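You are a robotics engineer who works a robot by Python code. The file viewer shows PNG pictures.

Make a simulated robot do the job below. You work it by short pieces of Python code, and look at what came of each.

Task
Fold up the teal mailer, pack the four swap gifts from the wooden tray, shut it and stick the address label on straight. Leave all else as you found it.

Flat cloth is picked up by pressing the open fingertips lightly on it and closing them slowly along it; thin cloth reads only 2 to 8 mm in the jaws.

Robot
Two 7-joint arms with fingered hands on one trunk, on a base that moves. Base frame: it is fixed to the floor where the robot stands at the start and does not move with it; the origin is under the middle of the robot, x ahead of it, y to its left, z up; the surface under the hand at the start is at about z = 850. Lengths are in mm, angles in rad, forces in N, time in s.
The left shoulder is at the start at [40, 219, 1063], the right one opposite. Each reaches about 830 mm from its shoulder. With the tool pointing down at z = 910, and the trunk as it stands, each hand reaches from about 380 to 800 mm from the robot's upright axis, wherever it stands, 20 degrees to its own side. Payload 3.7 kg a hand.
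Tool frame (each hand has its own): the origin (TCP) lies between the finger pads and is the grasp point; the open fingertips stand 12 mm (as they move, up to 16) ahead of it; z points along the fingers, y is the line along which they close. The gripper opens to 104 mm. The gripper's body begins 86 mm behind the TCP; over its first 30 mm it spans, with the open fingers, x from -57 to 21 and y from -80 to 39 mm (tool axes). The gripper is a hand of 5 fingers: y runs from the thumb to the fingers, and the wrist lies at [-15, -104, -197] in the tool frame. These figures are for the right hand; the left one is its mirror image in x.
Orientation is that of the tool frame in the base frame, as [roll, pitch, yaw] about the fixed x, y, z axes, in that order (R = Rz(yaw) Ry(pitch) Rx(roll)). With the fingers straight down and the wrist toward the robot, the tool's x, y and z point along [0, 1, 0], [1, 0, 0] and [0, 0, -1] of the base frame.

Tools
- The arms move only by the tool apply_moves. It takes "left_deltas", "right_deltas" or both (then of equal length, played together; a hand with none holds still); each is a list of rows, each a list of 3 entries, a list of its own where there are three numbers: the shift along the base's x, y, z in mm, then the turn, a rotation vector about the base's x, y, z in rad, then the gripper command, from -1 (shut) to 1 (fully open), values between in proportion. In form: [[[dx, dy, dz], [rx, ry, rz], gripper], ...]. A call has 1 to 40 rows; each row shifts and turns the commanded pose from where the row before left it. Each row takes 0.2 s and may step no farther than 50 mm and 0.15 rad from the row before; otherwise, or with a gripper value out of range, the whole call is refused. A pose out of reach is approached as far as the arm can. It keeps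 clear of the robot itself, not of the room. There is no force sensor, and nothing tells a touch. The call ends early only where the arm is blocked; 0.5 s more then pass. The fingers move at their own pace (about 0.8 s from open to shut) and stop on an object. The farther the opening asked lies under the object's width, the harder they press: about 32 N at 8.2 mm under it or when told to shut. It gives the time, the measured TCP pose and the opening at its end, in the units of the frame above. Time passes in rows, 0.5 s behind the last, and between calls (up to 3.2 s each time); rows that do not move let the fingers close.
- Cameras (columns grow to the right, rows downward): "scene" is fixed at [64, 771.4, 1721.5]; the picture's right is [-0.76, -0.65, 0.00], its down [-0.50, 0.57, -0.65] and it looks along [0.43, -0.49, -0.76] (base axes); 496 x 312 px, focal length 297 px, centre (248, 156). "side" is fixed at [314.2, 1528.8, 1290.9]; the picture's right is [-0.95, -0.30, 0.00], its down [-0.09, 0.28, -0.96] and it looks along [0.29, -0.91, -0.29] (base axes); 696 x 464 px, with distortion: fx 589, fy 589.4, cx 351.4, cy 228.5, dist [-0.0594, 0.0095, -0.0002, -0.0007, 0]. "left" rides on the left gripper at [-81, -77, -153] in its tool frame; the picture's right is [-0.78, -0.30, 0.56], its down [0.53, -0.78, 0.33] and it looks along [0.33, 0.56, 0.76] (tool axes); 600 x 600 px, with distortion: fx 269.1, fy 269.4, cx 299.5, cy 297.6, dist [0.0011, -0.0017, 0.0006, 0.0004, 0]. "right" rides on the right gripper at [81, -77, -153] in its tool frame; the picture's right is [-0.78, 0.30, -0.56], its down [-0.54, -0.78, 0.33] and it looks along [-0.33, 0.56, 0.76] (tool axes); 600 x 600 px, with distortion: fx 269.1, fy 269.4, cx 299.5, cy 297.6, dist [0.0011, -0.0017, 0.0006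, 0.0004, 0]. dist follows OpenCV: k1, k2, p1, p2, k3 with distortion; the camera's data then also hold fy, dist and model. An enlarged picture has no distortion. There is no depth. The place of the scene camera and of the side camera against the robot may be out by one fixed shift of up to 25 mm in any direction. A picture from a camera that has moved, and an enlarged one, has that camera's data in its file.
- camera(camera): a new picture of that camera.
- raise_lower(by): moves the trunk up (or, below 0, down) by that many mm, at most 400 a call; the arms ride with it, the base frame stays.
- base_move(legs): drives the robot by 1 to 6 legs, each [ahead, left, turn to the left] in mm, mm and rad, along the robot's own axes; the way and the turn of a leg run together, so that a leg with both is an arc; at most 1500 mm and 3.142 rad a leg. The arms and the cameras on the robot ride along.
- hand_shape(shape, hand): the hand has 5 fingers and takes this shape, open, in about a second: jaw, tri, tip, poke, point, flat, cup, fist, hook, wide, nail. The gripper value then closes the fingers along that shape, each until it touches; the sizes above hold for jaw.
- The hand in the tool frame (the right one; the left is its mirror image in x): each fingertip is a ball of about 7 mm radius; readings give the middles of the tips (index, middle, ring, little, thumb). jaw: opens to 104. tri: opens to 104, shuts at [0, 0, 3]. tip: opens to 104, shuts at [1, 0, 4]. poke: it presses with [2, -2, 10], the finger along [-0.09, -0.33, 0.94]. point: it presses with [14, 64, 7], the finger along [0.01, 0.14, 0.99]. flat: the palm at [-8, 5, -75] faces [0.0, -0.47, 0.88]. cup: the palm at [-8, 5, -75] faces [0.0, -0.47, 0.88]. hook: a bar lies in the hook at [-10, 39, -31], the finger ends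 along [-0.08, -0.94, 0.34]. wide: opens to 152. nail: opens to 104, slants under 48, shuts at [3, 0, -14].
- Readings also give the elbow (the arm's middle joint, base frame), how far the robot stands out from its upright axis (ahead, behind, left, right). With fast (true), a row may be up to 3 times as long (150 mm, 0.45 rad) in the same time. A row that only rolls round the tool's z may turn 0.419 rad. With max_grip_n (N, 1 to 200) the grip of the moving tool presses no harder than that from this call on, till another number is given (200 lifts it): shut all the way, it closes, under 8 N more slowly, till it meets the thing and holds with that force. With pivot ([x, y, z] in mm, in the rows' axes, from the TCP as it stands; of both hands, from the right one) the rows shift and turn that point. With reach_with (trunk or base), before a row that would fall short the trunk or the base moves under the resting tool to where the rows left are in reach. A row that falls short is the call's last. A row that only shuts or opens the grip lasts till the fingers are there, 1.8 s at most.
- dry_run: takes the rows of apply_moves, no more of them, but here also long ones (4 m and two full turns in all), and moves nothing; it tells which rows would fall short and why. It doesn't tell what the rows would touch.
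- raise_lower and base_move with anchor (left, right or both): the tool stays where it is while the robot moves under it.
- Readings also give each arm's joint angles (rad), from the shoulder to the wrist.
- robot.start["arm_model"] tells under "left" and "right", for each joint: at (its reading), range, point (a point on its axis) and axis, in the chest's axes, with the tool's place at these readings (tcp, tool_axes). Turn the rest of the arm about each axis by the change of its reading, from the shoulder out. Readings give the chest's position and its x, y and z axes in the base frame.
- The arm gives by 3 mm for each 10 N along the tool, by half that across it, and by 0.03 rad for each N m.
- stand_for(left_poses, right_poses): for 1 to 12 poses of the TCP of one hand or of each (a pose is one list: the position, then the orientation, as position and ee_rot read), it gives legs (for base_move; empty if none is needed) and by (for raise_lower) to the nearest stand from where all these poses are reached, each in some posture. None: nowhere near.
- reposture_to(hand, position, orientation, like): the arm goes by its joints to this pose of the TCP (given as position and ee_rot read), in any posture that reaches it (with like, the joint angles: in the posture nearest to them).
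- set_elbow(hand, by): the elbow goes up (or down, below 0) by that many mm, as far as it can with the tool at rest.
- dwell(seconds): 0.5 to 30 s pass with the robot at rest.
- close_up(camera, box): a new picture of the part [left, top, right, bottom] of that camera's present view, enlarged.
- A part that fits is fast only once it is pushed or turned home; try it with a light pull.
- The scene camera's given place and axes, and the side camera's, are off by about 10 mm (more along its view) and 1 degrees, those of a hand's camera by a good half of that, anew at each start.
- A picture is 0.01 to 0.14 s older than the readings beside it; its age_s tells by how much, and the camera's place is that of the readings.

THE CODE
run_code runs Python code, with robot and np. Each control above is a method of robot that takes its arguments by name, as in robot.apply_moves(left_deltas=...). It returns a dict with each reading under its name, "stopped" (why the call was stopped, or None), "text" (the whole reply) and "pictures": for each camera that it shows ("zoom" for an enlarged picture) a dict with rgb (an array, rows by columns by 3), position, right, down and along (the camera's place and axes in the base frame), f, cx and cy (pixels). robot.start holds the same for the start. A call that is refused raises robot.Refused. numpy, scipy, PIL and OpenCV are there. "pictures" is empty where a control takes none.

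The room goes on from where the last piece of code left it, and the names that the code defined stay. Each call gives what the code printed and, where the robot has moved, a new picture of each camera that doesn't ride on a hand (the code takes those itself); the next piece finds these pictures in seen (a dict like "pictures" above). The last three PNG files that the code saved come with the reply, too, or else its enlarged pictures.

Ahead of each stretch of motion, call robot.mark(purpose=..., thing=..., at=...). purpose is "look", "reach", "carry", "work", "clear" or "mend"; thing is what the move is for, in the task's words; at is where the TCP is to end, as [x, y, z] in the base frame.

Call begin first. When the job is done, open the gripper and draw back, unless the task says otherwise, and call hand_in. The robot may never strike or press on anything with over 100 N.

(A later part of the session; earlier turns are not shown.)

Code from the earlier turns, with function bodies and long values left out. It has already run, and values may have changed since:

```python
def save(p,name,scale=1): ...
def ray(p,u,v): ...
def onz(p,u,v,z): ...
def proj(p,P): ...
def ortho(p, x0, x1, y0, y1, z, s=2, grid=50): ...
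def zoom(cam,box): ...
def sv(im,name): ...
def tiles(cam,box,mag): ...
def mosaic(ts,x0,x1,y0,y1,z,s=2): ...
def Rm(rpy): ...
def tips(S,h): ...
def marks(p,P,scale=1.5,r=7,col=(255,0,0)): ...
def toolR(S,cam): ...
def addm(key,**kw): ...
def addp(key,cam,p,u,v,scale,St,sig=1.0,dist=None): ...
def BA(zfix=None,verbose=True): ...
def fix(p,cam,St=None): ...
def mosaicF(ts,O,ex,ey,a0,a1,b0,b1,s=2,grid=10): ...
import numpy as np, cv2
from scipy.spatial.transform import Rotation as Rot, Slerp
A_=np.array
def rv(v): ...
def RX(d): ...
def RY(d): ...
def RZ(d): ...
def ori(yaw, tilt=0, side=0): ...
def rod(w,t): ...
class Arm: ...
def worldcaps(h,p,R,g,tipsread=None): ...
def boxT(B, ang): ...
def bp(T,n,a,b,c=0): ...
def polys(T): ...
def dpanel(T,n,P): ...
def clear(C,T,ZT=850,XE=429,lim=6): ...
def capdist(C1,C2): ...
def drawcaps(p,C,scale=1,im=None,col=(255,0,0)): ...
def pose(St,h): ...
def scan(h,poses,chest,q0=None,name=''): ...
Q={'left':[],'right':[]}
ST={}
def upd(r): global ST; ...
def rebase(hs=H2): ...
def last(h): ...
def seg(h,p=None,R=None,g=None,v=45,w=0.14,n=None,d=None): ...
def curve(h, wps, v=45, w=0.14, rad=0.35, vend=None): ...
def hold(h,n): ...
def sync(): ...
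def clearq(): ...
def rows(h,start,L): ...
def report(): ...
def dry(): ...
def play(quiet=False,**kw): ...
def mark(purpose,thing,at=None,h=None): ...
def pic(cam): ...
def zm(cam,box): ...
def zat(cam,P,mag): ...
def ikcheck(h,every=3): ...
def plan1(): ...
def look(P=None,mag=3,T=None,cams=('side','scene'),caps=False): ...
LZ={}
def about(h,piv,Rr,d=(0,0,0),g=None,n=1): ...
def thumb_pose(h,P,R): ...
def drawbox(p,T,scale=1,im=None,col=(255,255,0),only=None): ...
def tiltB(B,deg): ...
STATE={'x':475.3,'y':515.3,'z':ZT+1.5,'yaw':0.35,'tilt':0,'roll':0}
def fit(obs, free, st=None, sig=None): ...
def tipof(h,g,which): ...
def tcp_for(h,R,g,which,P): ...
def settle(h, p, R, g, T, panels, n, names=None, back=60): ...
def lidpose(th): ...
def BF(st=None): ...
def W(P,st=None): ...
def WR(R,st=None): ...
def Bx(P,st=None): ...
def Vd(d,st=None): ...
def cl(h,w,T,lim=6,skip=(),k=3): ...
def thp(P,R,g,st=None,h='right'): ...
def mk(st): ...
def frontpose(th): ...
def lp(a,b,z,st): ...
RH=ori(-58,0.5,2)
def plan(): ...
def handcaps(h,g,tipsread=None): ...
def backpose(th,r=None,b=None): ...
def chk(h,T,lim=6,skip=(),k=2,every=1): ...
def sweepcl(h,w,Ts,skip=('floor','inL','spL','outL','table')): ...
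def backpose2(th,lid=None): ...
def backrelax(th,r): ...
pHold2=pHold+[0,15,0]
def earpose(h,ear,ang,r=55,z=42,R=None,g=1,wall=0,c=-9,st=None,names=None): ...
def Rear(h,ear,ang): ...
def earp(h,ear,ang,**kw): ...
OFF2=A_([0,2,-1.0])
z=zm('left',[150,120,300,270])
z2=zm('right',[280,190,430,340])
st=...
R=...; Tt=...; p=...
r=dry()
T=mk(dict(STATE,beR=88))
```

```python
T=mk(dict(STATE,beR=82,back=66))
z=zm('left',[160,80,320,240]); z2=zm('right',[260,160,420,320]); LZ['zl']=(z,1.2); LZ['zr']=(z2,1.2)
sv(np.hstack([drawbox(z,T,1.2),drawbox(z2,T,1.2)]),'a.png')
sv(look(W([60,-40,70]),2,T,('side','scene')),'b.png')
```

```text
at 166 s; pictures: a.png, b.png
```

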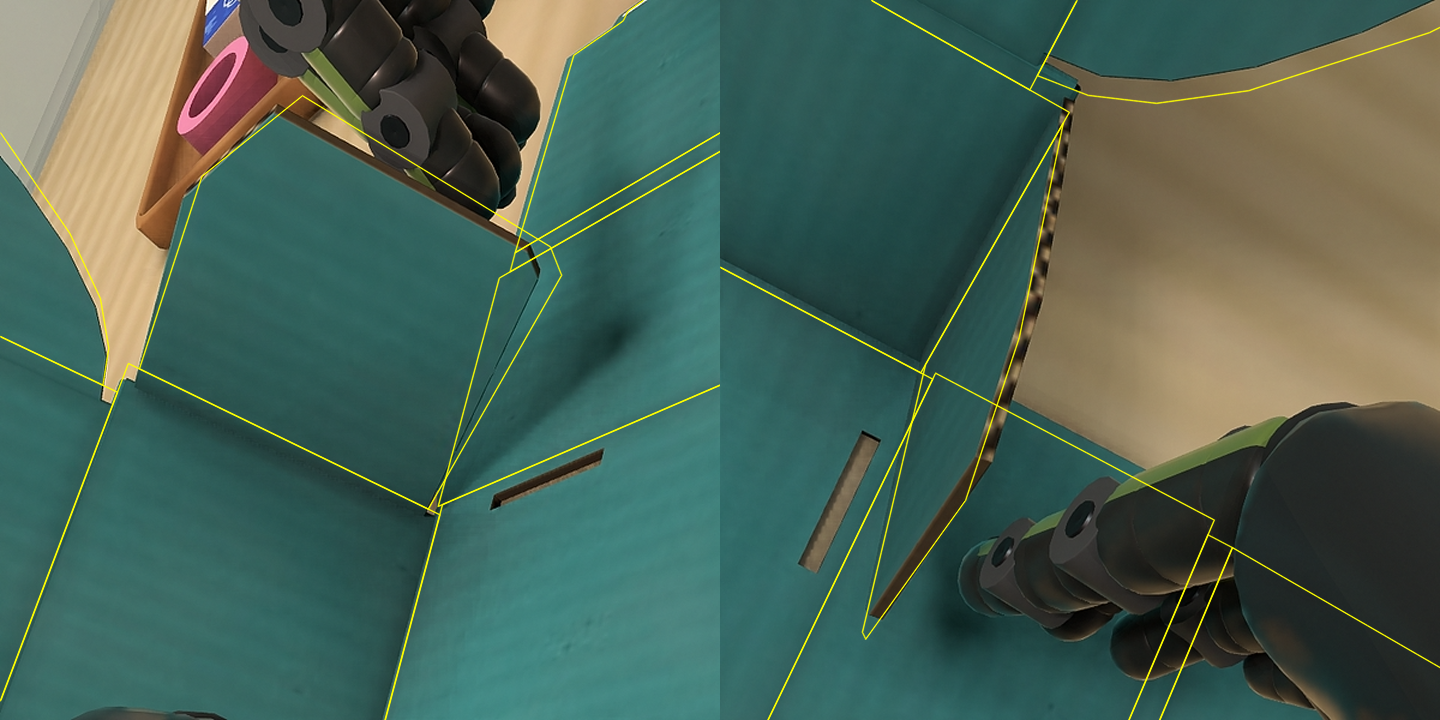

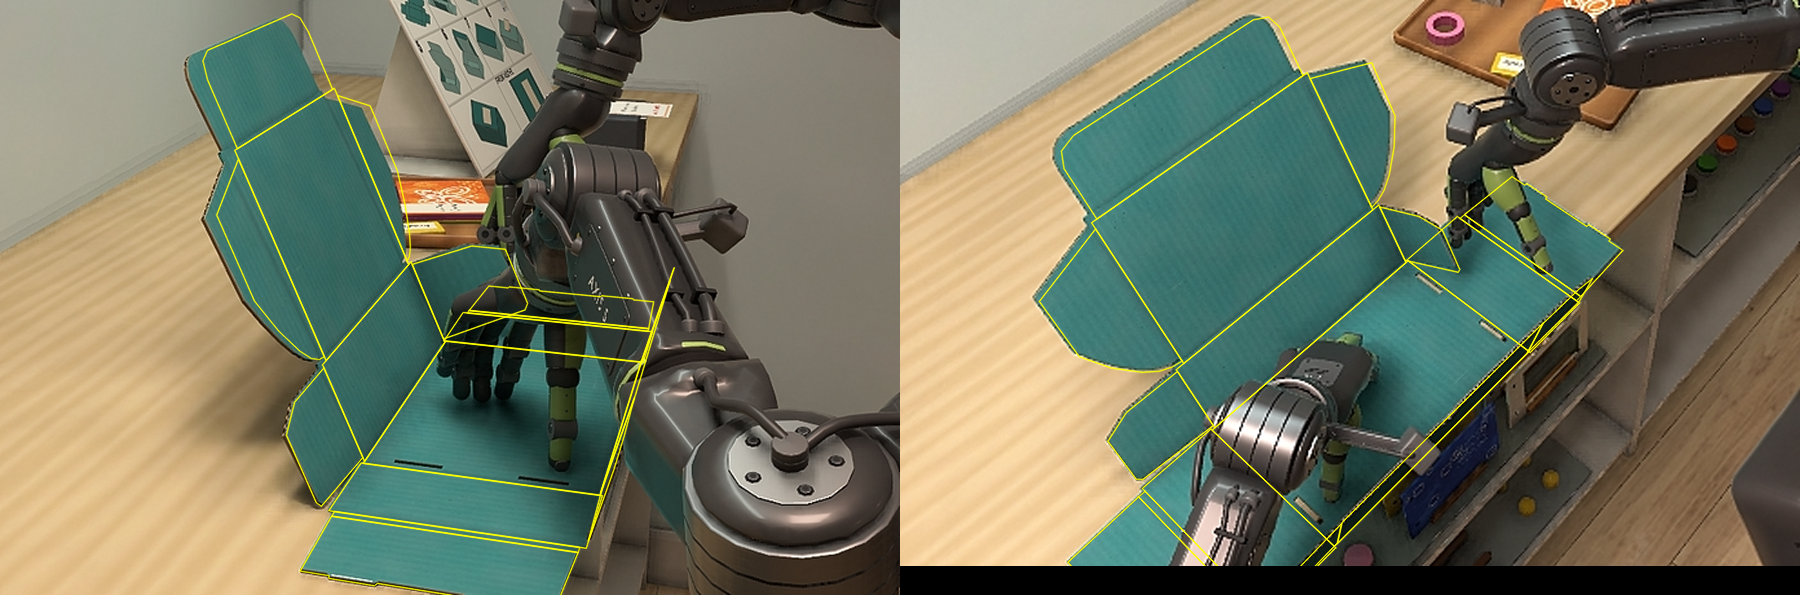

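```python
st=fit([('zl',280,108,'beR',138.5,-200,0),('zl',527,247,'beR',89,-200,0),('zr',268,460,'beR',138.5,-200,0),('zr',154,616,'beR',87,-199,0),('zr',358,88,'back',156.4,-122.6,0)],['back','beR'],dict(STATE,beR=82,back=64))
STATE.update(back=st['back'],beR=st['beR'],lid=-1)
def pullpose(th,lean=40,r=122,b=-146):
    T=mk(dict(STATE,back=th)); R=WR(ori(np.interp(th,[60,90],[5,15]),np.interp(th,[60,90],[-30,-18]),lean))
    p=tcp_for('right',R,1,'index',bp(T,'flR',81.4+r,b,-9)); p,s=settle('right',p,R,1,T,['flR','lid','back'],T['lid'][0][:,2],['index','indexD','indexP','middle','middleD','middleP'],50)
    return p,R,T,s
for lean in [35,45]:
  for th in [58,64,75,85,93]:
    p,R,Tt,s=pullpose(th,lean); print(lean,th,p.round(0),round(s,1),cl('right',(p,R,1),Tt,lim=20,k=6),(p+R@A_([-15,-104,-197])).round(0))
```

```text
{'back': 62.1, 'beR': 82.3} res [2.3 1.9 1.  1.7 1.6]
35 58 [613. 337. 962.] 29.6 [(-0.5, 'indexM', 'flR'), (-0.0, 'indexP', 'flR'), (13.8, 'indexD', 'flR'), (18.4, 'middleP', 'flR'), (19.1, 'middleM', 'flR')] [ 609.  211. 1146.]
35 64 [598. 336. 973.] 23.9 [(-0.5, 'indexM', 'flR'), (0.0, 'indexP', 'flR'), (11.5, 'indexD', 'flR'), (17.8, 'middleP', 'flR'), (19.3, 'middleM', 'flR')] [ 592.  209. 1156.]
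35 75 [568. 333. 985.] 13.7 [(-0.0, 'indexP', 'flR'), (0.3, 'indexM', 'flR'), (7.2, 'indexD', 'flR'), (12.3, 'index', 'flR'), (14.5, 'middle', 'flR'), (16.3, 'middleP', 'flR')] [ 556.  204. 1167.]
35 85 [538. 330. 990.] 4.6 [(-0.0, 'indexP', 'flR'), (2.0, 'indexM', 'flR'), (3.7, 'indexD', 'flR'), (4.6, 'index', 'flR'), (5.2, 'middle', 'flR'), (10.8, 'middleD', 'flR')] [ 522.  197. 1169.]
35 93 [517. 328. 990.] 0.1 [(0.0, 'middle', 'flR'), (0.1, 'index', 'flR'), (1.6, 'indexD', 'flR'), (2.7, 'indexP', 'flR'), (5.3, 'indexM', 'flR'), (7.4, 'middleD', 'flR')] [ 498.  194. 1168.]
45 58 [605. 337. 965.] 21.2 [(-0.1, 'indexP', 'flR'), (6.1, 'indexD', 'flR'), (12.5, 'indexM', 'flR'), (16.4, 'index', 'flR'), (17.5, 'middleP', 'flR'), (19.2, 'middleD', 'flR')] [ 591.  186. 1129.]
45 64 [592. 336. 975.] 17.1 [(0.0, 'indexP', 'flR'), (5.2, 'indexD', 'flR'), (12.3, 'indexM', 'flR'), (13.5, 'index', 'flR'), (16.8, 'middleP', 'flR'), (17.5, 'middleD', 'flR')] [ 577.  184. 1137.]
45 75 [563. 333. 986.] 9.5 [(0.0, 'indexP', 'flR'), (3.4, 'indexD', 'flR'), (8.2, 'index', 'flR'), (9.7, 'middle', 'flR'), (12.8, 'indexM', 'flR'), (13.1, 'middleD', 'flR')] [ 546.  178. 1145.]
45 85 [536. 330. 989.] 2.6 [(0.1, 'indexP', 'flR'), (2.0, 'indexD', 'flR'), (2.3, 'middle', 'flR'), (2.6, 'index', 'flR'), (7.9, 'middleD', 'flR'), (12.4, 'ring', 'flR')] [ 517.  172. 1146.]
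45 93 [518. 328. 989.] 1.3 [(0.0, 'middle', 'flR'), (1.3, 'index', 'flR'), (2.8, 'indexD', 'flR'), (4.1, 'indexP', 'flR'), (7.4, 'middleD', 'flR'), (11.0, 'ring', 'flR')] [ 498.  168. 1144.]
at 166 s; pictures: none, as the robot has not moved
```

```python
T=mk(STATE)
clearq()
pA,RA,_,_=pullpose(55,40)
p,R,g=last('right')
curve('right',[(A_([500,280,945.]),rv(0.45*Rot.from_matrix(RA@R.T).as_rotvec())@R,1),(pA+[-5,-48,8],RA,1),(pA+OFF2,RA,1)],v=40,vend=20)
chk('right',T,22)
for th in [63,70,78,86,92,95]:
    p,R,Tt,s=pullpose(th,40); Q['right'].append((p+OFF2,R,1))
r=dry()
```

```text
0 [487. 307. 936.] 1.0 zmin 893 []
1 [513. 283. 947.] 1.0 zmin 901 []
2 [552. 284. 954.] 1.0 zmin 905 []
3 [591. 287. 962.] 1.0 zmin 910 []
4 [613. 313. 961.] 1.0 zmin 908 []
5 [615. 339. 956.] 1.0 zmin 903 [(10.8, 'indexM', 'flR'), (17.0, 'indexP', 'flR')]
12 rows: every row is in reach
right fingertips at the last pose, as now bent (base frame): [[561.0, 348.0, 974.0], [566.0, 336.0, 961.0], [568.0, 321.0, 953.0], [573.0, 297.0, 959.0], [457.0, 315.0, 1006.0]]
at 168 s; pictures: scene, side
```

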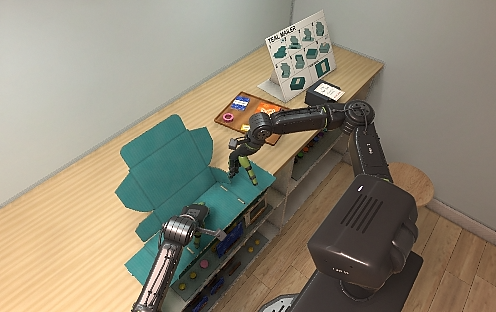

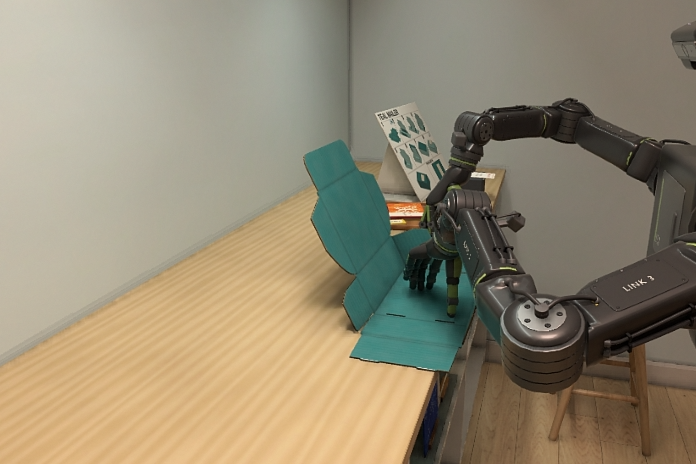

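```python
mark('mend','mailer back wall, leaning back after the ear',h='right')
play()
T=mk(dict(STATE,back=88,lid=3))
sv(look(W([60,-40,90]),2,T,('side','scene')),'a.png')
sv(look(None,1,T,('left','right')),'b.png')
```

```text
l at [470.3 541.2 862.4] off [ 2.3 -3.7 12.2] [-0.8 -1.2 -0. ] w 92.1 q [ 1.22  0.61 -1.15  1.91  1.2  -1.19  0.17] elb [293.0, 891.6, 977.7]
r at [512.3 327.7 987.4] off [-0.9 -2.4 -1.7] [ 0.4  0.  -0.3] w 103.9 q [ 1.78  0.96 -1.59  1.52  2.09 -1.16  0.62] elb [239.4, 38.5, 1107.2]
t 170.7 stopped None chest [1.6, 501.9, 1066.3]
at 172 s; pictures: scene, side, a.png, b.png
```

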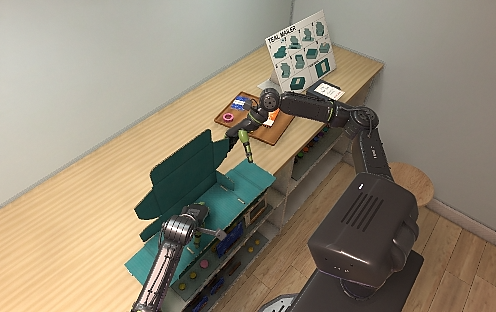

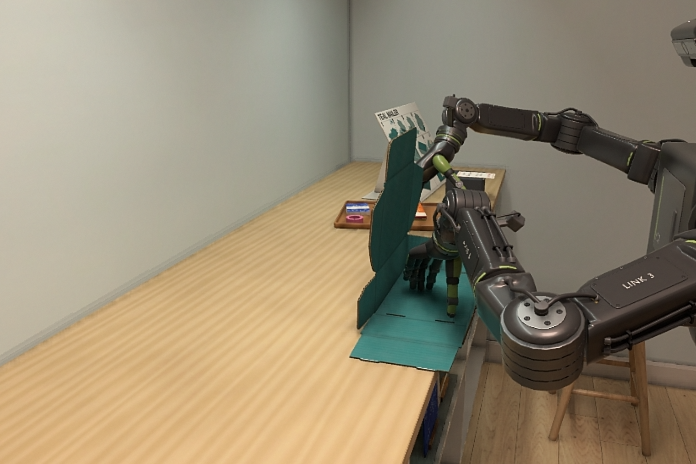

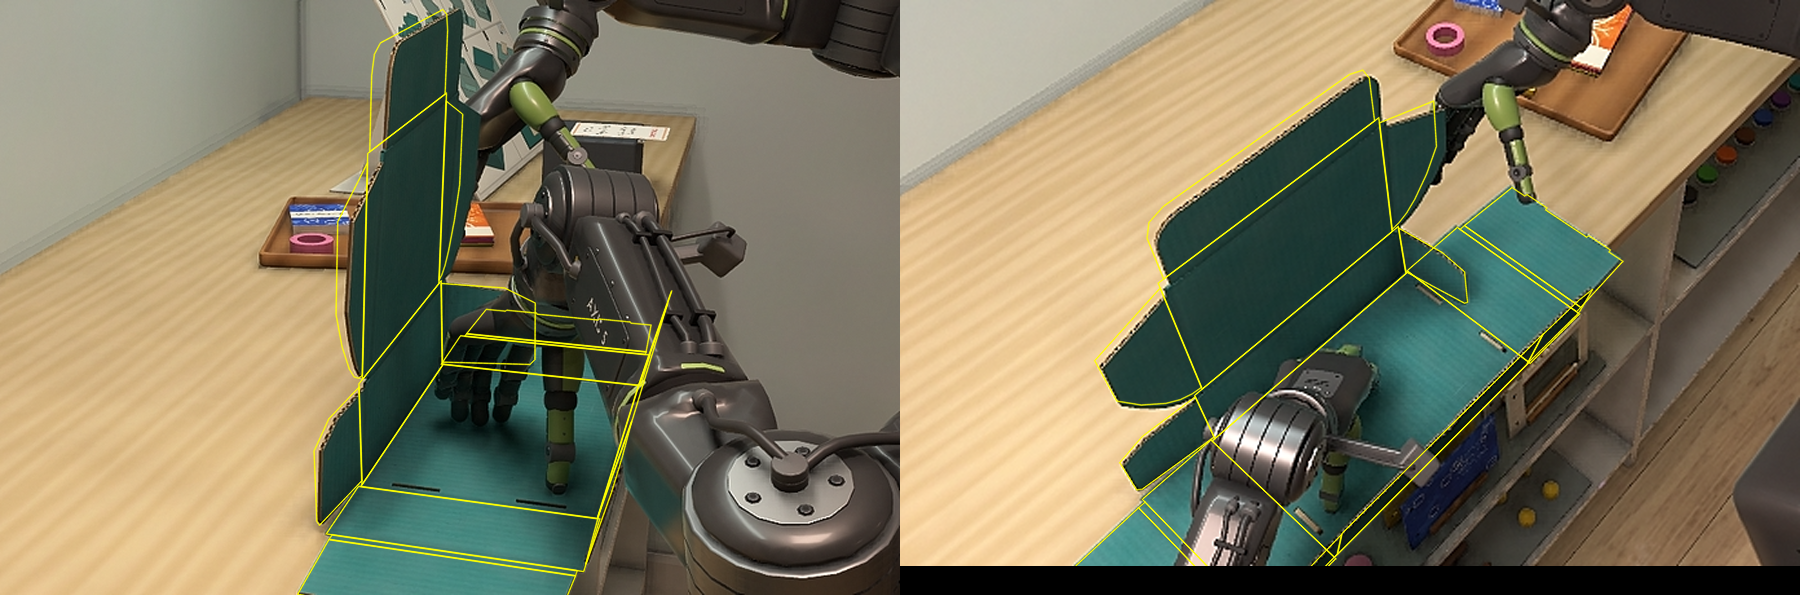

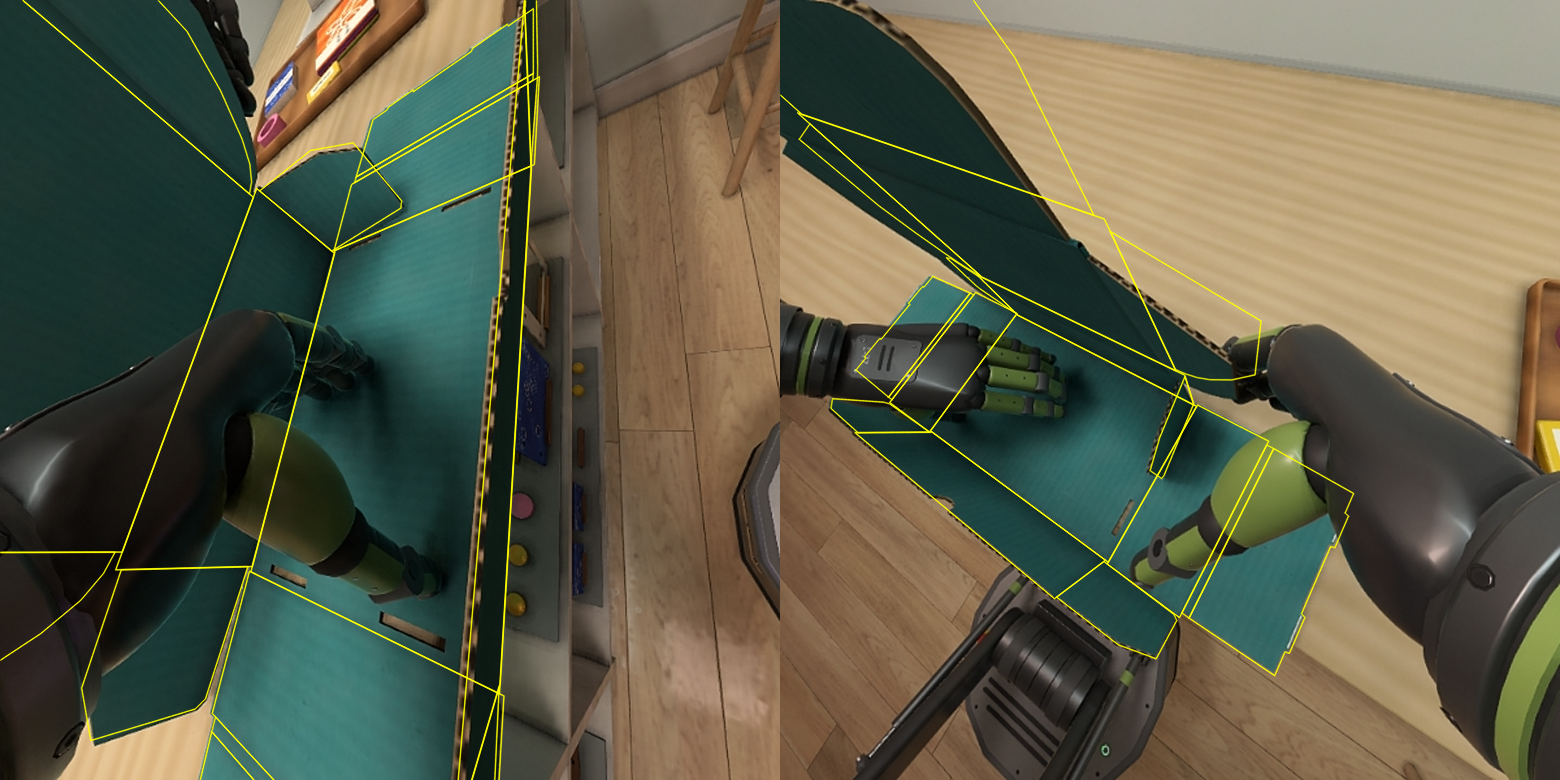

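```python
STATE.update(back=82,lid=1,flR=2,beR=84)
def gfor(gap): return float(np.clip((gap-15)/103*2-1,-1,1))   # gap between ball centres
def fearpose(h,ang,wall,clr,r=54,z=40):
    s=1 if h=='right' else -1; ear='feR' if h=='right' else 'feL'
    st=dict(STATE,front=wall); st[ear]=ang; T=mk(st)
    R=WR(ori(0,np.interp(ang,[0,60,110],[-8,-10,-2]),s*np.interp(ang,[60,130],[12,6])))
    Pi=bp(T,ear,-(81.4+z),-s*(122.6+r),-9)
    g=1
    if clr is not None:
        n=T['front'][0][:,2]; o=bp(T,'front',-120,0,0)
        for g in np.linspace(1,-1,101):
            p=tcp_for(h,R,g,'index',Pi); t=p+R@tipof(h,g,'thumb')
            if -(t-o)@n<9+clr: break
    p=tcp_for(h,R,g,'index',Pi); p,sh=settle(h,p,R,g,T,[ear],T[ear][0][:,2],['index','indexD','indexP','middle','middleD','ring','ringD'],30)
    return p,R,float(g),T
CL=worldcaps('left',pHold2,RH,1)
FE=[(-14,76,None),(0,76,None),(15,76,None),(32,76,None),(50,76,45),(68,76,35),(86,76,22),(102,76,14),(118,76,6),(130,79,0),(140,83,0),(150,86,0)]
for ang,wl,c in FE:
    p,R,g,Tt=fearpose('right',ang,wl,c); print(ang,p.round(0),round(g,2),Bx(p+R@tipof('right',g,'thumb')).round(0),cl('right',(p,R,g),Tt,lim=12,k=5),round(capdist(worldcaps('right',p,R,g),CL)[0]))
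```

```text
-14 [302. 321. 891.] 1.0 [-242. -176.   48.] [(0.0, 'middleD', 'feR'), (2.7, 'middle', 'feR'), (5.0, 'ringD', 'feR'), (6.0, 'ring', 'feR'), (9.2, 'indexD', 'feR')] 183
0 [319. 314. 896.] 1.0 [-224. -183.   52.] [(0.0, 'middleD', 'feR'), (2.1, 'middle', 'feR'), (4.9, 'indexD', 'feR'), (6.2, 'index', 'feR'), (9.0, 'ringD', 'feR')] 184
15 [338. 313. 901.] 1.0 [-205. -184.   58.] [(0.1, 'middleD', 'feR'), (0.2, 'indexD', 'feR'), (1.2, 'index', 'feR'), (1.8, 'middle', 'feR'), (10.7, 'indexP', 'feR')] 179
32 [355. 316. 906.] 1.0 [-188. -180.   64.] [(0.0, 'indexD', 'feR'), (1.0, 'index', 'feR'), (5.5, 'middleD', 'feR'), (6.8, 'middle', 'feR'), (11.2, 'indexP', 'feR')] 173
50 [378. 323. 908.] 0.6 [-155. -173.   65.] [(-0.0, 'indexD', 'feR'), (1.1, 'index', 'feR'), (11.0, 'indexP', 'feR'), (11.7, 'middleD', 'feR')] 164
68 [391. 338. 910.] 0.6 [-142. -158.   66.] [(-0.0, 'indexD', 'feR'), (0.7, 'index', 'feR'), (11.9, 'indexP', 'feR')] 146
86 [401. 354. 909.] 0.44 [-128. -141.   62.] [(-0.0, 'index', 'feR'), (1.0, 'indexD', 'feR')] 126
102 [407. 369. 908.] 0.28 [-119. -126.   58.] [(-0.0, 'index', 'feR'), (2.5, 'indexD', 'feR')] 106
118 [410. 384. 906.] 0.06 [-110. -111.   56.] [(-0.0, 'index', 'feR'), (4.2, 'indexD', 'feR'), (5.9, 'thumb', 'front'), (8.8, 'thumbD', 'front'), (9.9, 'thumb', 'feR')] 87
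130 [414. 395. 903.] -0.18 [-100. -101.   52.] [(-0.5, 'thumb', 'front'), (-0.0, 'index', 'feR'), (3.5, 'thumbD', 'front'), (5.4, 'indexD', 'feR')] 73
140 [415. 403. 900.] -0.3 [-96. -93.  48.] [(-0.2, 'thumb', 'front'), (-0.0, 'index', 'feR'), (5.6, 'thumbD', 'front'), (5.8, 'indexD', 'feR'), (10.6, 'middle', 'feR')] 64
150 [414. 409. 897.] -0.44 [-93. -86.  46.] [(-0.2, 'thumb', 'front'), (-0.0, 'index', 'feR'), (6.3, 'indexD', 'feR'), (7.9, 'thumbD', 'front'), (8.3, 'middle', 'feR')] 57
at 172 s; pictures: none, as the robot has not moved
```

```python
def fearpose(h,ang,wall,clr,r=54,z=40,gmax=0.45):
    s=1 if h=='right' else -1; ear='feR' if h=='right' else 'feL'
    st=dict(STATE,front=wall); st[ear]=ang; T=mk(st)
    R=WR(ori(s*np.interp(ang,[0,80],[16,0]),np.interp(ang,[0,60,110],[-12,-12,-2]),s*np.interp(ang,[60,130],[14,6])))
    Pi=bp(T,ear,-(81.4+z),-s*(122.6+r),-9)
    g=gmax
    if clr is not None:
        n=T['front'][0][:,2]; o=bp(T,'front',-120,0,0)
        for g in np.linspace(gmax,-1,101):
            p=tcp_for(h,R,g,'index',Pi); t=p+R@tipof(h,g,'thumb')
            if -(t-o)@n<9+clr: break
    p=tcp_for(h,R,g,'index',Pi); p,sh=settle(h,p,R,g,T,[ear],T[ear][0][:,2],['index','indexD','indexP','middle','middleD','ring','ringD'],30)
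    return p,R,float(g),T
T=mk(STATE)
clearq()
for th in [86,77]:
    p,R,Tt,s=pullpose(th,40); Q['right'].append((p+OFF2,R,1))
pF,RF,gF,_=fearpose('right',-14,76,None)
p,R,g=last('right')
mixR=lambda A,B,u: rv(u*Rot.from_matrix(B@A.T).as_rotvec())@A
curve('right',[(p+[5,-55,0],mixR(R,RF,0.1),1),(A_([345,262,950.]),mixR(R,RF,0.9),gF),(pF+[-4,-25,22],RF,gF),(pF+OFF2,RF,gF)],v=46,vend=20)
chk('right',T,22)
nA=len(Q['right'])
for ang,wl,c in FE[1:]:
    p,R,g,Tt=fearpose('right',ang,wl,c); Q['right'].append((p+OFF2,R,g)); print(ang,p.round(0),round(g,2),cl('right',(p,R,g),Tt,lim=12,k=4))
r=dry(); ikcheck('right')
```

```text
0 [529. 331. 990.] 1.0 zmin 945 [(-9.5, 'indexP', 'flR'), (-8.5, 'indexD', 'flR')]
1 [554. 334. 988.] 1.0 zmin 940 [(13.4, 'indexM', 'flR'), (14.5, 'indexP', 'flR')]
2 [557. 291. 988.] 1.0 zmin 942 []
3 [522. 276. 981.] 0.91 zmin 939 []
4 [480. 273. 974.] 0.8 zmin 936 []
5 [439. 269. 967.] 0.69 zmin 933 []
6 [397. 266. 959.] 0.58 zmin 929 []
7 [355. 264. 951.] 0.48 zmin 924 []
8 [322. 276. 929.] 0.45 zmin 904 [(19.9, 'index', 'feR'), (22.0, 'middle', 'feR')]
9 [303. 296. 904.] 0.45 zmin 880 [(21.8, 'middleD', 'feR')]
10 [305. 315. 888.] 0.45 zmin 864 [(11.3, 'middleP', 'feR'), (12.3, 'middleD', 'feR')]
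0 [323. 302. 893.] 0.45 [(0.1, 'middleD', 'feR'), (5.5, 'middleP', 'feR'), (6.0, 'indexD', 'feR'), (7.0, 'indexP', 'feR')]
15 [345. 300. 899.] 0.45 [(0.0, 'middleD', 'feR'), (0.7, 'indexD', 'feR'), (5.2, 'middle', 'feR'), (5.5, 'index', 'feR')]
32 [364. 305. 904.] 0.45 [(-0.0, 'indexD', 'feR'), (3.0, 'index', 'feR'), (5.5, 'middleD', 'feR'), (8.5, 'indexP', 'feR')]
50 [382. 317. 909.] 0.45 [(0.0, 'indexD', 'feR'), (1.6, 'index', 'feR'), (10.5, 'indexP', 'feR'), (10.9, 'middleD', 'feR')]
68 [395. 336. 911.] 0.45 [(-0.0, 'indexD', 'feR'), (1.0, 'index', 'feR'), (11.9, 'indexP', 'feR')]
86 [401. 354. 910.] 0.45 [(-0.0, 'index', 'feR'), (1.3, 'indexD', 'feR')]
102 [407. 369. 908.] 0.29 [(-0.0, 'index', 'feR'), (2.8, 'indexD', 'feR')]
118 [410. 384. 906.] 0.06 [(-0.0, 'index', 'feR'), (4.3, 'indexD', 'feR'), (5.9, 'thumb', 'front'), (8.7, 'thumbD', 'front')]
130 [414. 395. 903.] -0.17 [(-0.1, 'thumb', 'front'), (-0.0, 'index', 'feR'), (3.8, 'thumbD', 'front'), (5.4, 'indexD', 'feR')]
140 [415. 403. 900.] -0.3 [(-0.4, 'thumb', 'front'), (-0.0, 'index', 'feR'), (5.4, 'thumbD', 'front'), (5.9, 'indexD', 'feR')]
150 [415. 409. 897.] -0.45 [(-0.7, 'thumb', 'front'), (-0.0, 'index', 'feR'), (6.3, 'indexD', 'feR'), (7.5, 'thumbD', 'front')]
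22 rows: right hand would fall short: row 11 (row 11: joint 4 at its end (1 is at the shoulder); short by 13.0 mm and 0.0 rad; another posture of the arm reaches the last pose; with reach_with the robot looks for a place from which the rows are in reach)
right fingertips at the last pose, as now bent (base frame): [[465.0, 414.0, 891.0], [473.0, 398.0, 890.0], [474.0, 381.0, 891.0], [471.0, 364.0, 909.0], [354.0, 410.0, 898.0]]
0 [529. 331. 990.] [ 1.74  0.9  -1.53  1.44  2.06 -1.2   0.64] err 0 0.00 elb [ 256.   49. 1103.] wr [ 510.  185. 1158.]
3 [522. 276. 981.] [ 1.69  0.96 -1.43  1.42  1.95 -1.34  0.58] err 0 0.00 elb [ 241.   35. 1092.] wr [ 502.  148. 1164.]
6 [397. 266. 959.] [ 1.7   1.3  -1.4   2.05  1.79 -1.31  0.72] err 0 0.00 elb [ 149.  -17. 1083.] wr [ 364.  169. 1158.]
9 [303. 296. 904.] [ 1.63  1.44 -1.43  2.51  1.55 -1.23  0.95] err 0 0.00 elb [ 107.  -29. 1072.] wr [ 258.  219. 1109.]
10 [305. 315. 888.] [ 1.58  1.37 -1.45  2.51  1.45 -1.21  1.04] err 5 0.01 elb [ 130.  -24. 1069.] wr [ 264.  236. 1094.]
12 [345. 302. 898.] [ 1.58  1.33 -1.43  2.39  1.47 -1.24  0.99] err 0 0.00 elb [ 142.  -20. 1070.] wr [ 296.  227. 1103.]
15 [395. 338. 910.] [ 1.62  1.1  -1.43  2.29  1.34 -1.34  1.3 ] err 0 0.00 elb [ 208.   11. 1076.] wr [ 328.  276. 1114.]
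18 [410. 386. 905.] [ 1.67  0.86 -1.54  2.33  1.09 -1.45  1.56] err 0 0.00 elb [ 266.   57. 1090.] wr [ 312.  347. 1103.]
21 [415. 411. 896.] [ 1.71  0.75 -1.62  2.28  1.07 -1.46  1.64] err 0 0.00 elb [ 290.   84. 1100.] wr [ 317.  377. 1094.]
at 174 s; pictures: scene, side
```

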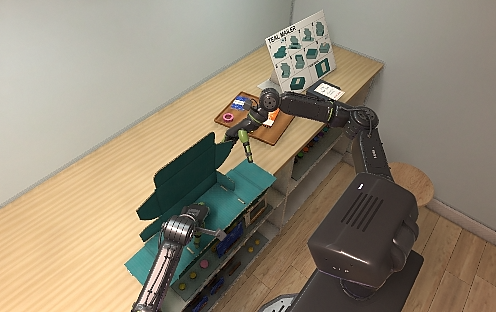

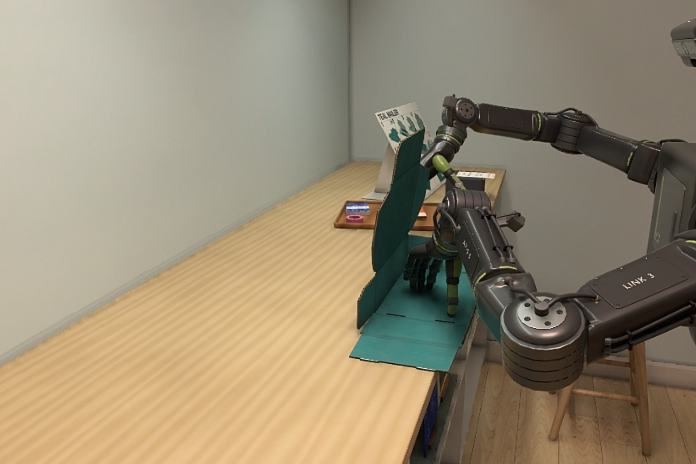

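```python
T=mk(dict(STATE,back=88,lid=6,flR=6))
sv(look(W([60,-40,90]),2,T,('side','scene')),'a.png')
sv(look(None,1,T,('left','right')),'b.png')
```

```text
at 177 s; pictures: a.png, b.png
```

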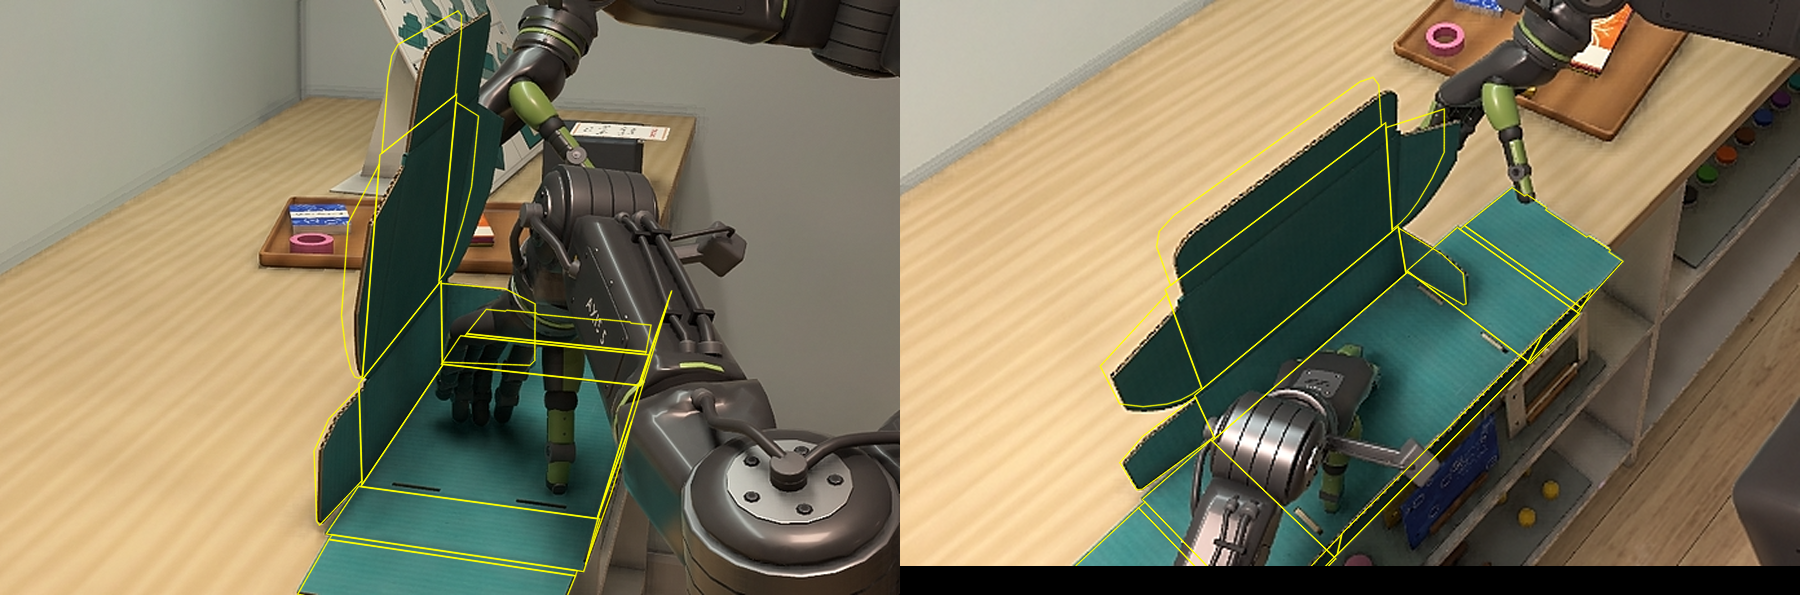

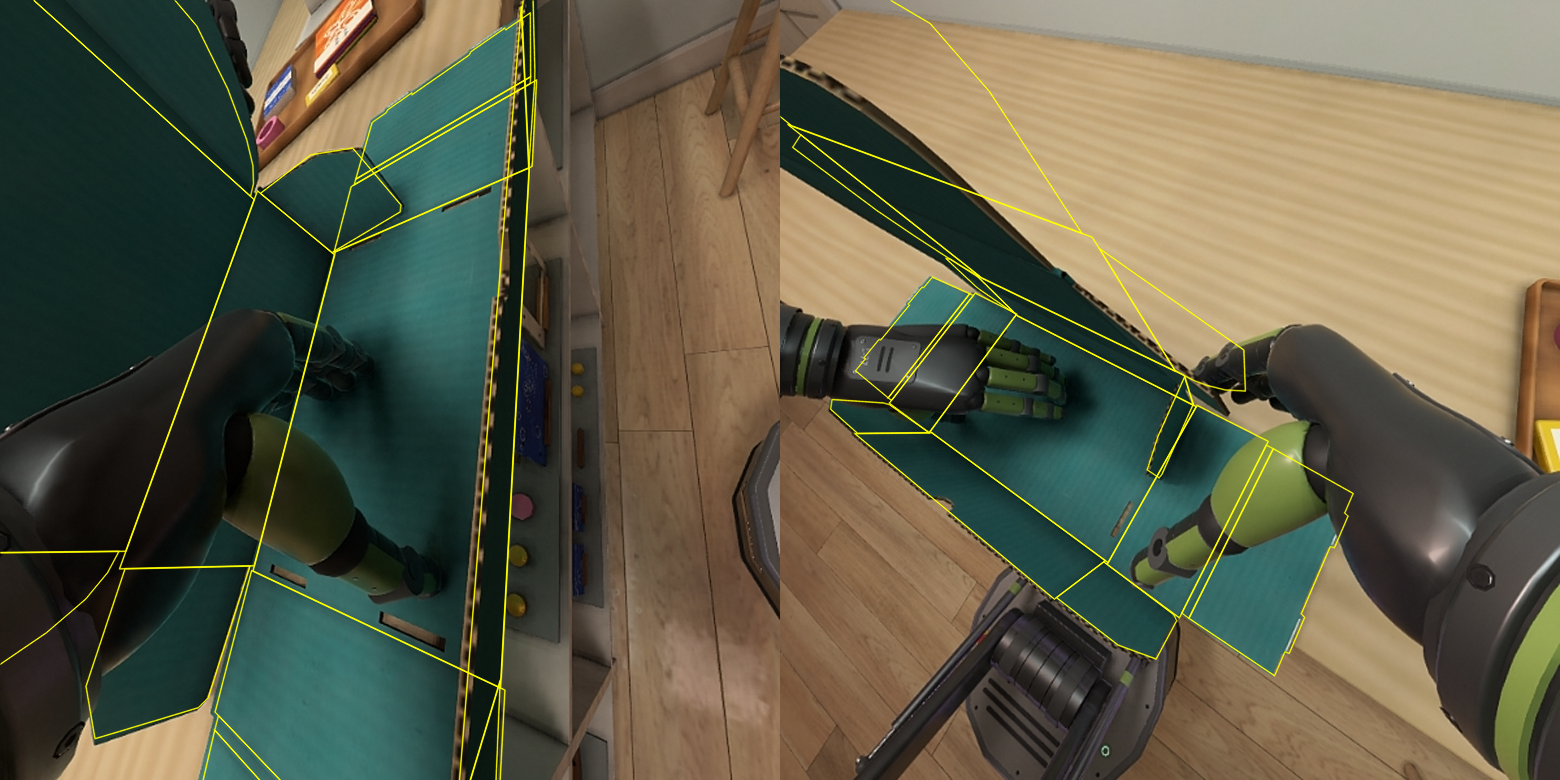

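```python
def cmp(T,P=None,mag=2.4,name='a.png'):
    sv(look(W([70,0,140]) if P is None else P,mag,T,('side','scene')),name)
T=mk(dict(STATE,back=88,lid=13,flR=4))
cmp(T,mag=2)
r=robot.dwell(seconds=5); upd(r)
cmp(T,mag=2,name='b.png')
print([Bx(t).round(0) for t in tips(ST,'right')],[dpanel(T,'flR',A_(t)[None]).round(1) for t in tips(ST,'right')])
```

```text
[array([  74., -148.,  123.]), array([  81., -160.,  110.]), array([  83., -175.,  102.]), array([  88., -199.,  108.]), array([ -27., -181.,  156.])] [array([0.]), array([5.4]), array([19.1]), array([37.1]), array([87.7])]
at 185 s; pictures: scene, side, a.png, b.png
```

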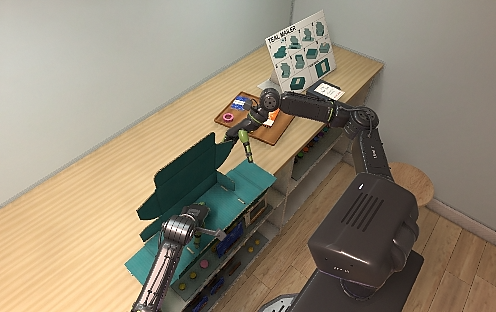

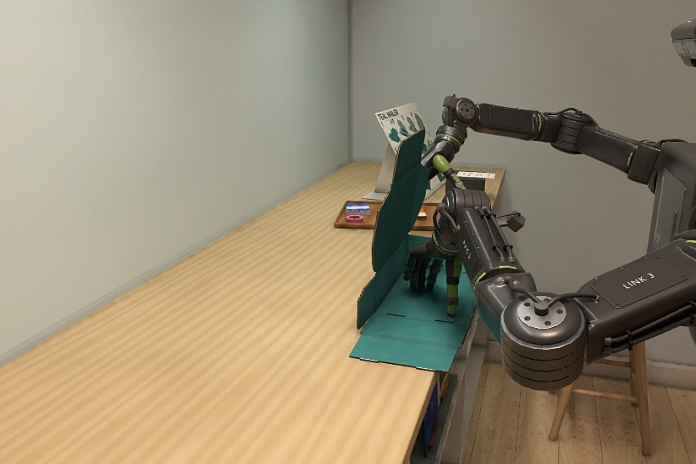

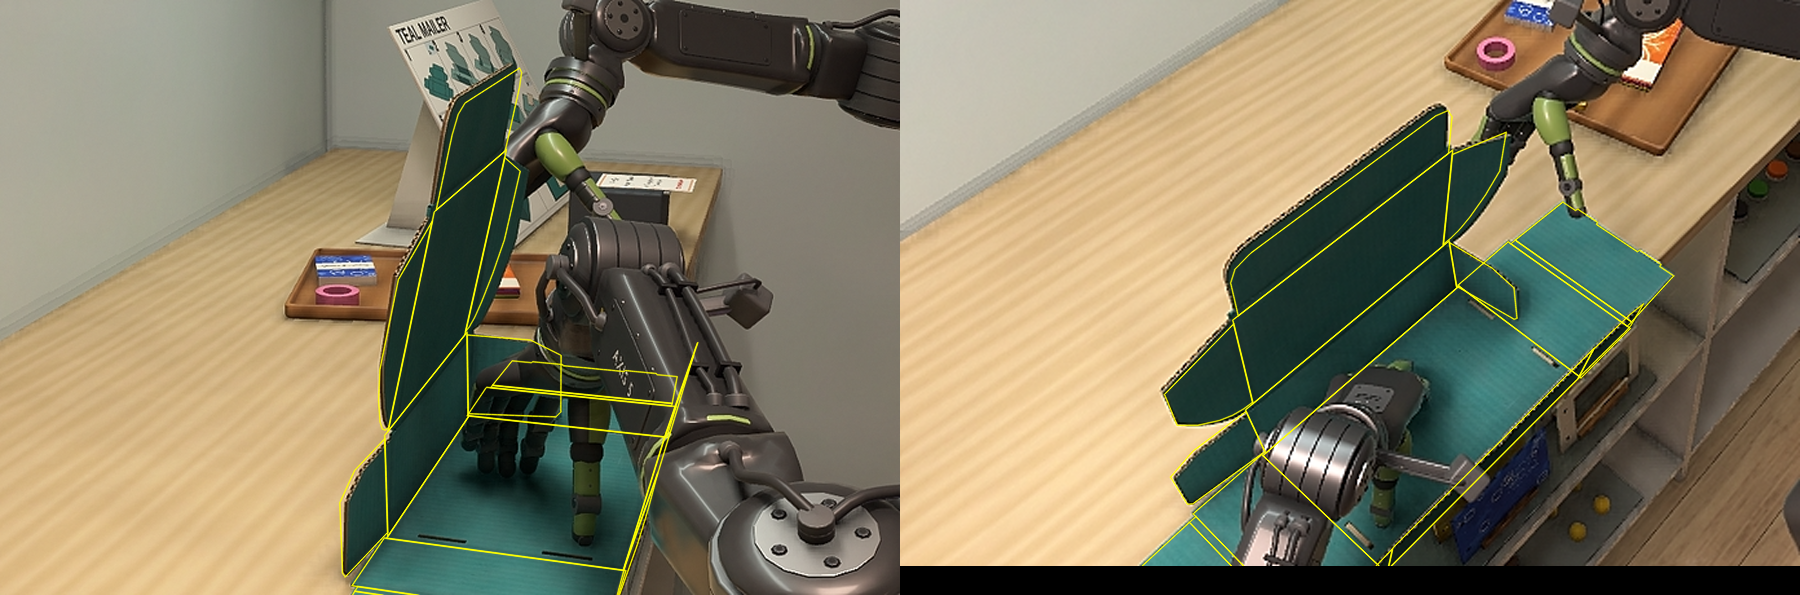

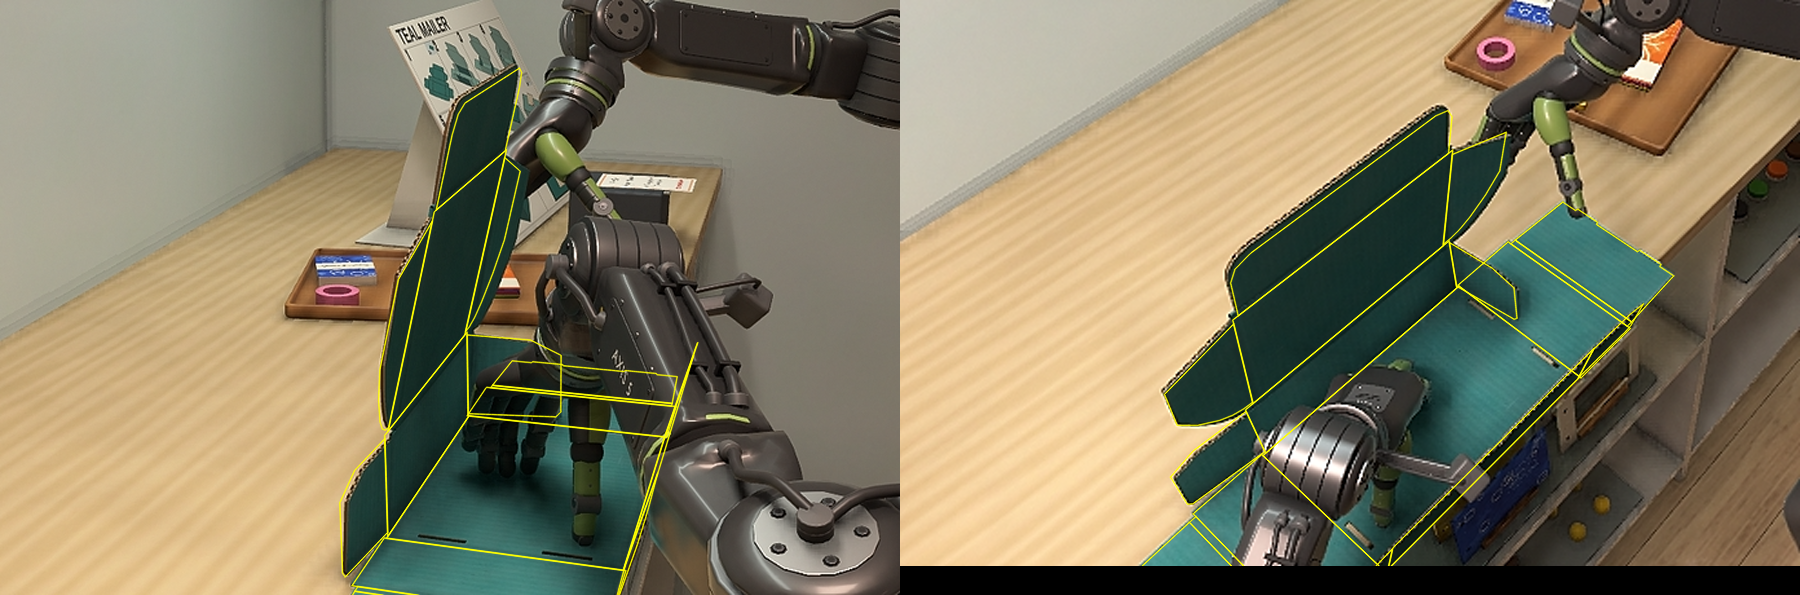

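```python
def tooltips(h):
    p,R=pose(ST,h)[:2]; return [(R.T@(A_(t)-p)).round(0).tolist() for t in tips(ST,h)]
print(tooltips('right'),tooltips('left'))
def fearpose(h,ang,wall,clr,r=54,z=40,gmax=0.3):
    s=1 if h=='right' else -1; ear='feR' if h=='right' else 'feL'
    st=dict(STATE,front=wall); st[ear]=ang; T=mk(st)
    R=WR(ori(s*np.interp(ang,[0,80],[14,0]),np.interp(ang,[0,60,110],[-16,-13,-2]),s*np.interp(ang,[0,60,130],[22,16,6])))
    Pi=bp(T,ear,-(81.4+z+np.interp(ang,[0,60],[8,0])),-s*(122.6+r),-9)
    g=gmax
    if clr is not None:
        n=T['front'][0][:,2]; o=bp(T,'front',-120,0,0)
        for g in np.linspace(gmax,-1,101):
            p=tcp_for(h,R,g,'index',Pi); t=p+R@tipof(h,g,'thumb')
            if -(t-o)@n<9+clr: break
    p=tcp_for(h,R,g,'index',Pi); p,sh=settle(h,p,R,g,T,[ear],T[ear][0][:,2],['index','indexD','indexP','middle','middleD','middleP','ring','ringD'],30)
    return p,R,float(g),T
T=mk(STATE)
clearq()
for th in [86,76]:
    p,R,Tt,s=pullpose(th,40); Q['right'].append((p+OFF2,R,1))
pF,RF,gF,_=fearpose('right',-11,76,None)
p,R,g=last('right')
curve('right',[(p+[5,-55,0],mixR(R,RF,0.1),1),(A_([350,255,945.]),mixR(R,RF,0.9),gF),(pF+[0,-30,18],RF,gF),(pF+OFF2,RF,gF)],v=46,vend=20)
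chk('right',T,22)
nA=len(Q['right'])
for ang,wl,c in FE[1:]:
    p,R,g,Tt=fearpose('right',ang,wl,c); Q['right'].append((p+OFF2,R,g)); print(ang,p.round(0),round(g,2),cl('right',(p,R,g),Tt,lim=12,k=4))
r=dry()
```

```text
[[6.0, 52.0, 4.0], [-11.0, 60.0, 4.0], [-28.0, 60.0, 1.0], [-43.0, 57.0, -19.0], [0.0, -59.0, 1.0]] [[-6.0, 59.0, 2.0], [11.0, 59.0, 4.0], [27.0, 59.0, -0.0], [42.0, 57.0, -19.0], [-0.0, -59.0, 1.0]]
0 [529. 331. 990.] 1.0 zmin 945 [(-9.5, 'indexP', 'flR'), (-8.5, 'indexD', 'flR')]
1 [557. 334. 987.] 1.0 zmin 939 [(15.2, 'indexM', 'flR'), (17.4, 'indexP', 'flR')]
2 [560. 292. 987.] 1.0 zmin 940 []
3 [527. 275. 980.] 0.89 zmin 937 []
4 [487. 271. 972.] 0.75 zmin 932 []
5 [446. 266. 964.] 0.62 zmin 927 []
6 [405. 261. 956.] 0.48 zmin 922 []
7 [364. 257. 948.] 0.35 zmin 917 []
8 [330. 269. 930.] 0.3 zmin 901 [(19.0, 'index', 'feR')]
9 [311. 294. 910.] 0.3 zmin 881 [(17.9, 'middleD', 'feR'), (19.8, 'middle', 'feR')]
10 [311. 314. 898.] 0.3 zmin 869 [(8.5, 'middleP', 'feR'), (9.2, 'middleD', 'feR')]
0 [326. 304. 902.] 0.3 [(0.0, 'middleD', 'feR'), (3.7, 'indexD', 'feR'), (6.5, 'middle', 'feR'), (8.8, 'middleP', 'feR')]
15 [347. 302. 905.] 0.3 [(0.0, 'indexD', 'feR'), (1.3, 'middleD', 'feR'), (4.0, 'index', 'feR'), (5.6, 'middle', 'feR')]
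32 [367. 306. 908.] 0.3 [(-0.1, 'indexD', 'feR'), (2.7, 'index', 'feR'), (6.8, 'middleD', 'feR'), (9.5, 'middle', 'feR')]
50 [386. 318. 910.] 0.3 [(-0.0, 'indexD', 'feR'), (1.6, 'index', 'feR'), (11.1, 'indexP', 'feR'), (11.7, 'middleD', 'feR')]
68 [399. 336. 911.] 0.3 [(-0.0, 'indexD', 'feR'), (1.0, 'index', 'feR'), (11.8, 'indexP', 'feR')]
86 [405. 354. 910.] 0.3 [(-0.0, 'index', 'feR'), (1.6, 'indexD', 'feR')]
102 [407. 369. 908.] 0.29 [(-0.0, 'index', 'feR'), (3.0, 'indexD', 'feR')]
118 [410. 384. 906.] 0.05 [(-0.0, 'index', 'feR'), (4.4, 'indexD', 'feR'), (5.6, 'thumb', 'front'), (8.4, 'thumbD', 'front')]
130 [414. 395. 903.] -0.18 [(-0.5, 'thumb', 'front'), (-0.0, 'index', 'feR'), (3.4, 'thumbD', 'front'), (5.4, 'indexD', 'feR')]
140 [415. 403. 900.] -0.3 [(-0.1, 'thumb', 'front'), (-0.0, 'index', 'feR'), (5.7, 'thumbD', 'front'), (5.8, 'indexD', 'feR')]
150 [414. 409. 897.] -0.44 [(-0.3, 'thumb', 'front'), (-0.0, 'index', 'feR'), (6.3, 'indexD', 'feR'), (7.9, 'thumbD', 'front')]
22 rows: every row is in reach
right fingertips at the last pose, as now bent (base frame): [[465.0, 414.0, 891.0], [473.0, 398.0, 890.0], [474.0, 381.0, 891.0], [471.0, 364.0, 909.0], [354.0, 410.0, 898.0]]
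at 187 s; pictures: scene, side
```

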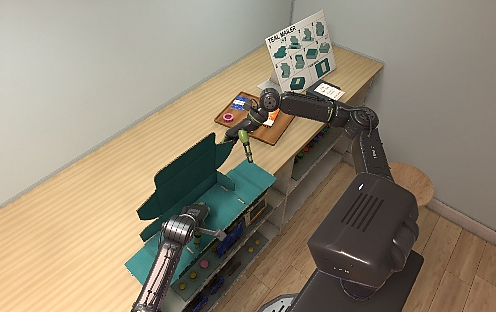

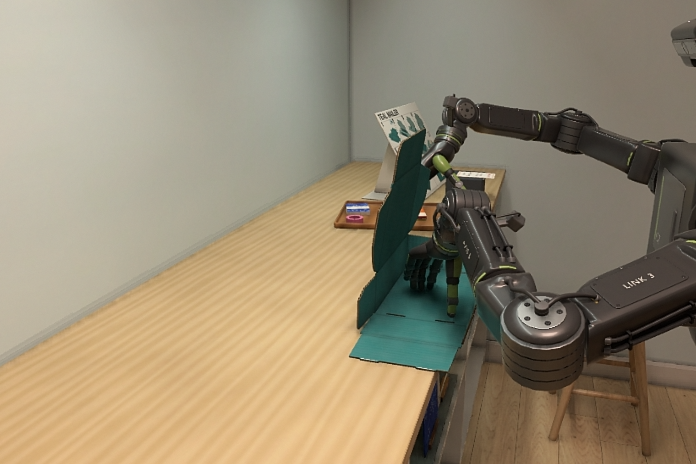

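```python
allq=list(Q['right']); Q['right'][:]=allq[:nA]
mark('reach','mailer, right front ear',h='right')
play()
T=mk(dict(STATE,back=82,lid=3,flR=2))
cmp(T,W([30,-40,110]),1.9)
sv(look(None,1,T,('left','right')),'b.png')
```

```text
l at [469.4 541.1 862.6] off [ 1.4 -3.8 12.4] [-0.5 -1.1 -0.3] w 91.8 q [ 1.22  0.61 -1.15  1.9   1.21 -1.2   0.16] elb [294.7, 896.5, 978.3]
r at [310.4 312.7 897.5] off [-0.9 -1.3 -0.2] [0.5 0.1 0. ] w 68.0 q [ 1.81  1.43 -1.68  2.44  1.64 -1.12  0.97] elb [110.5, -25.5, 1077.3]
t 190.4 stopped None chest [0.4, 502.1, 1065.1]
at 192 s; pictures: scene, side, a.png, b.png
```

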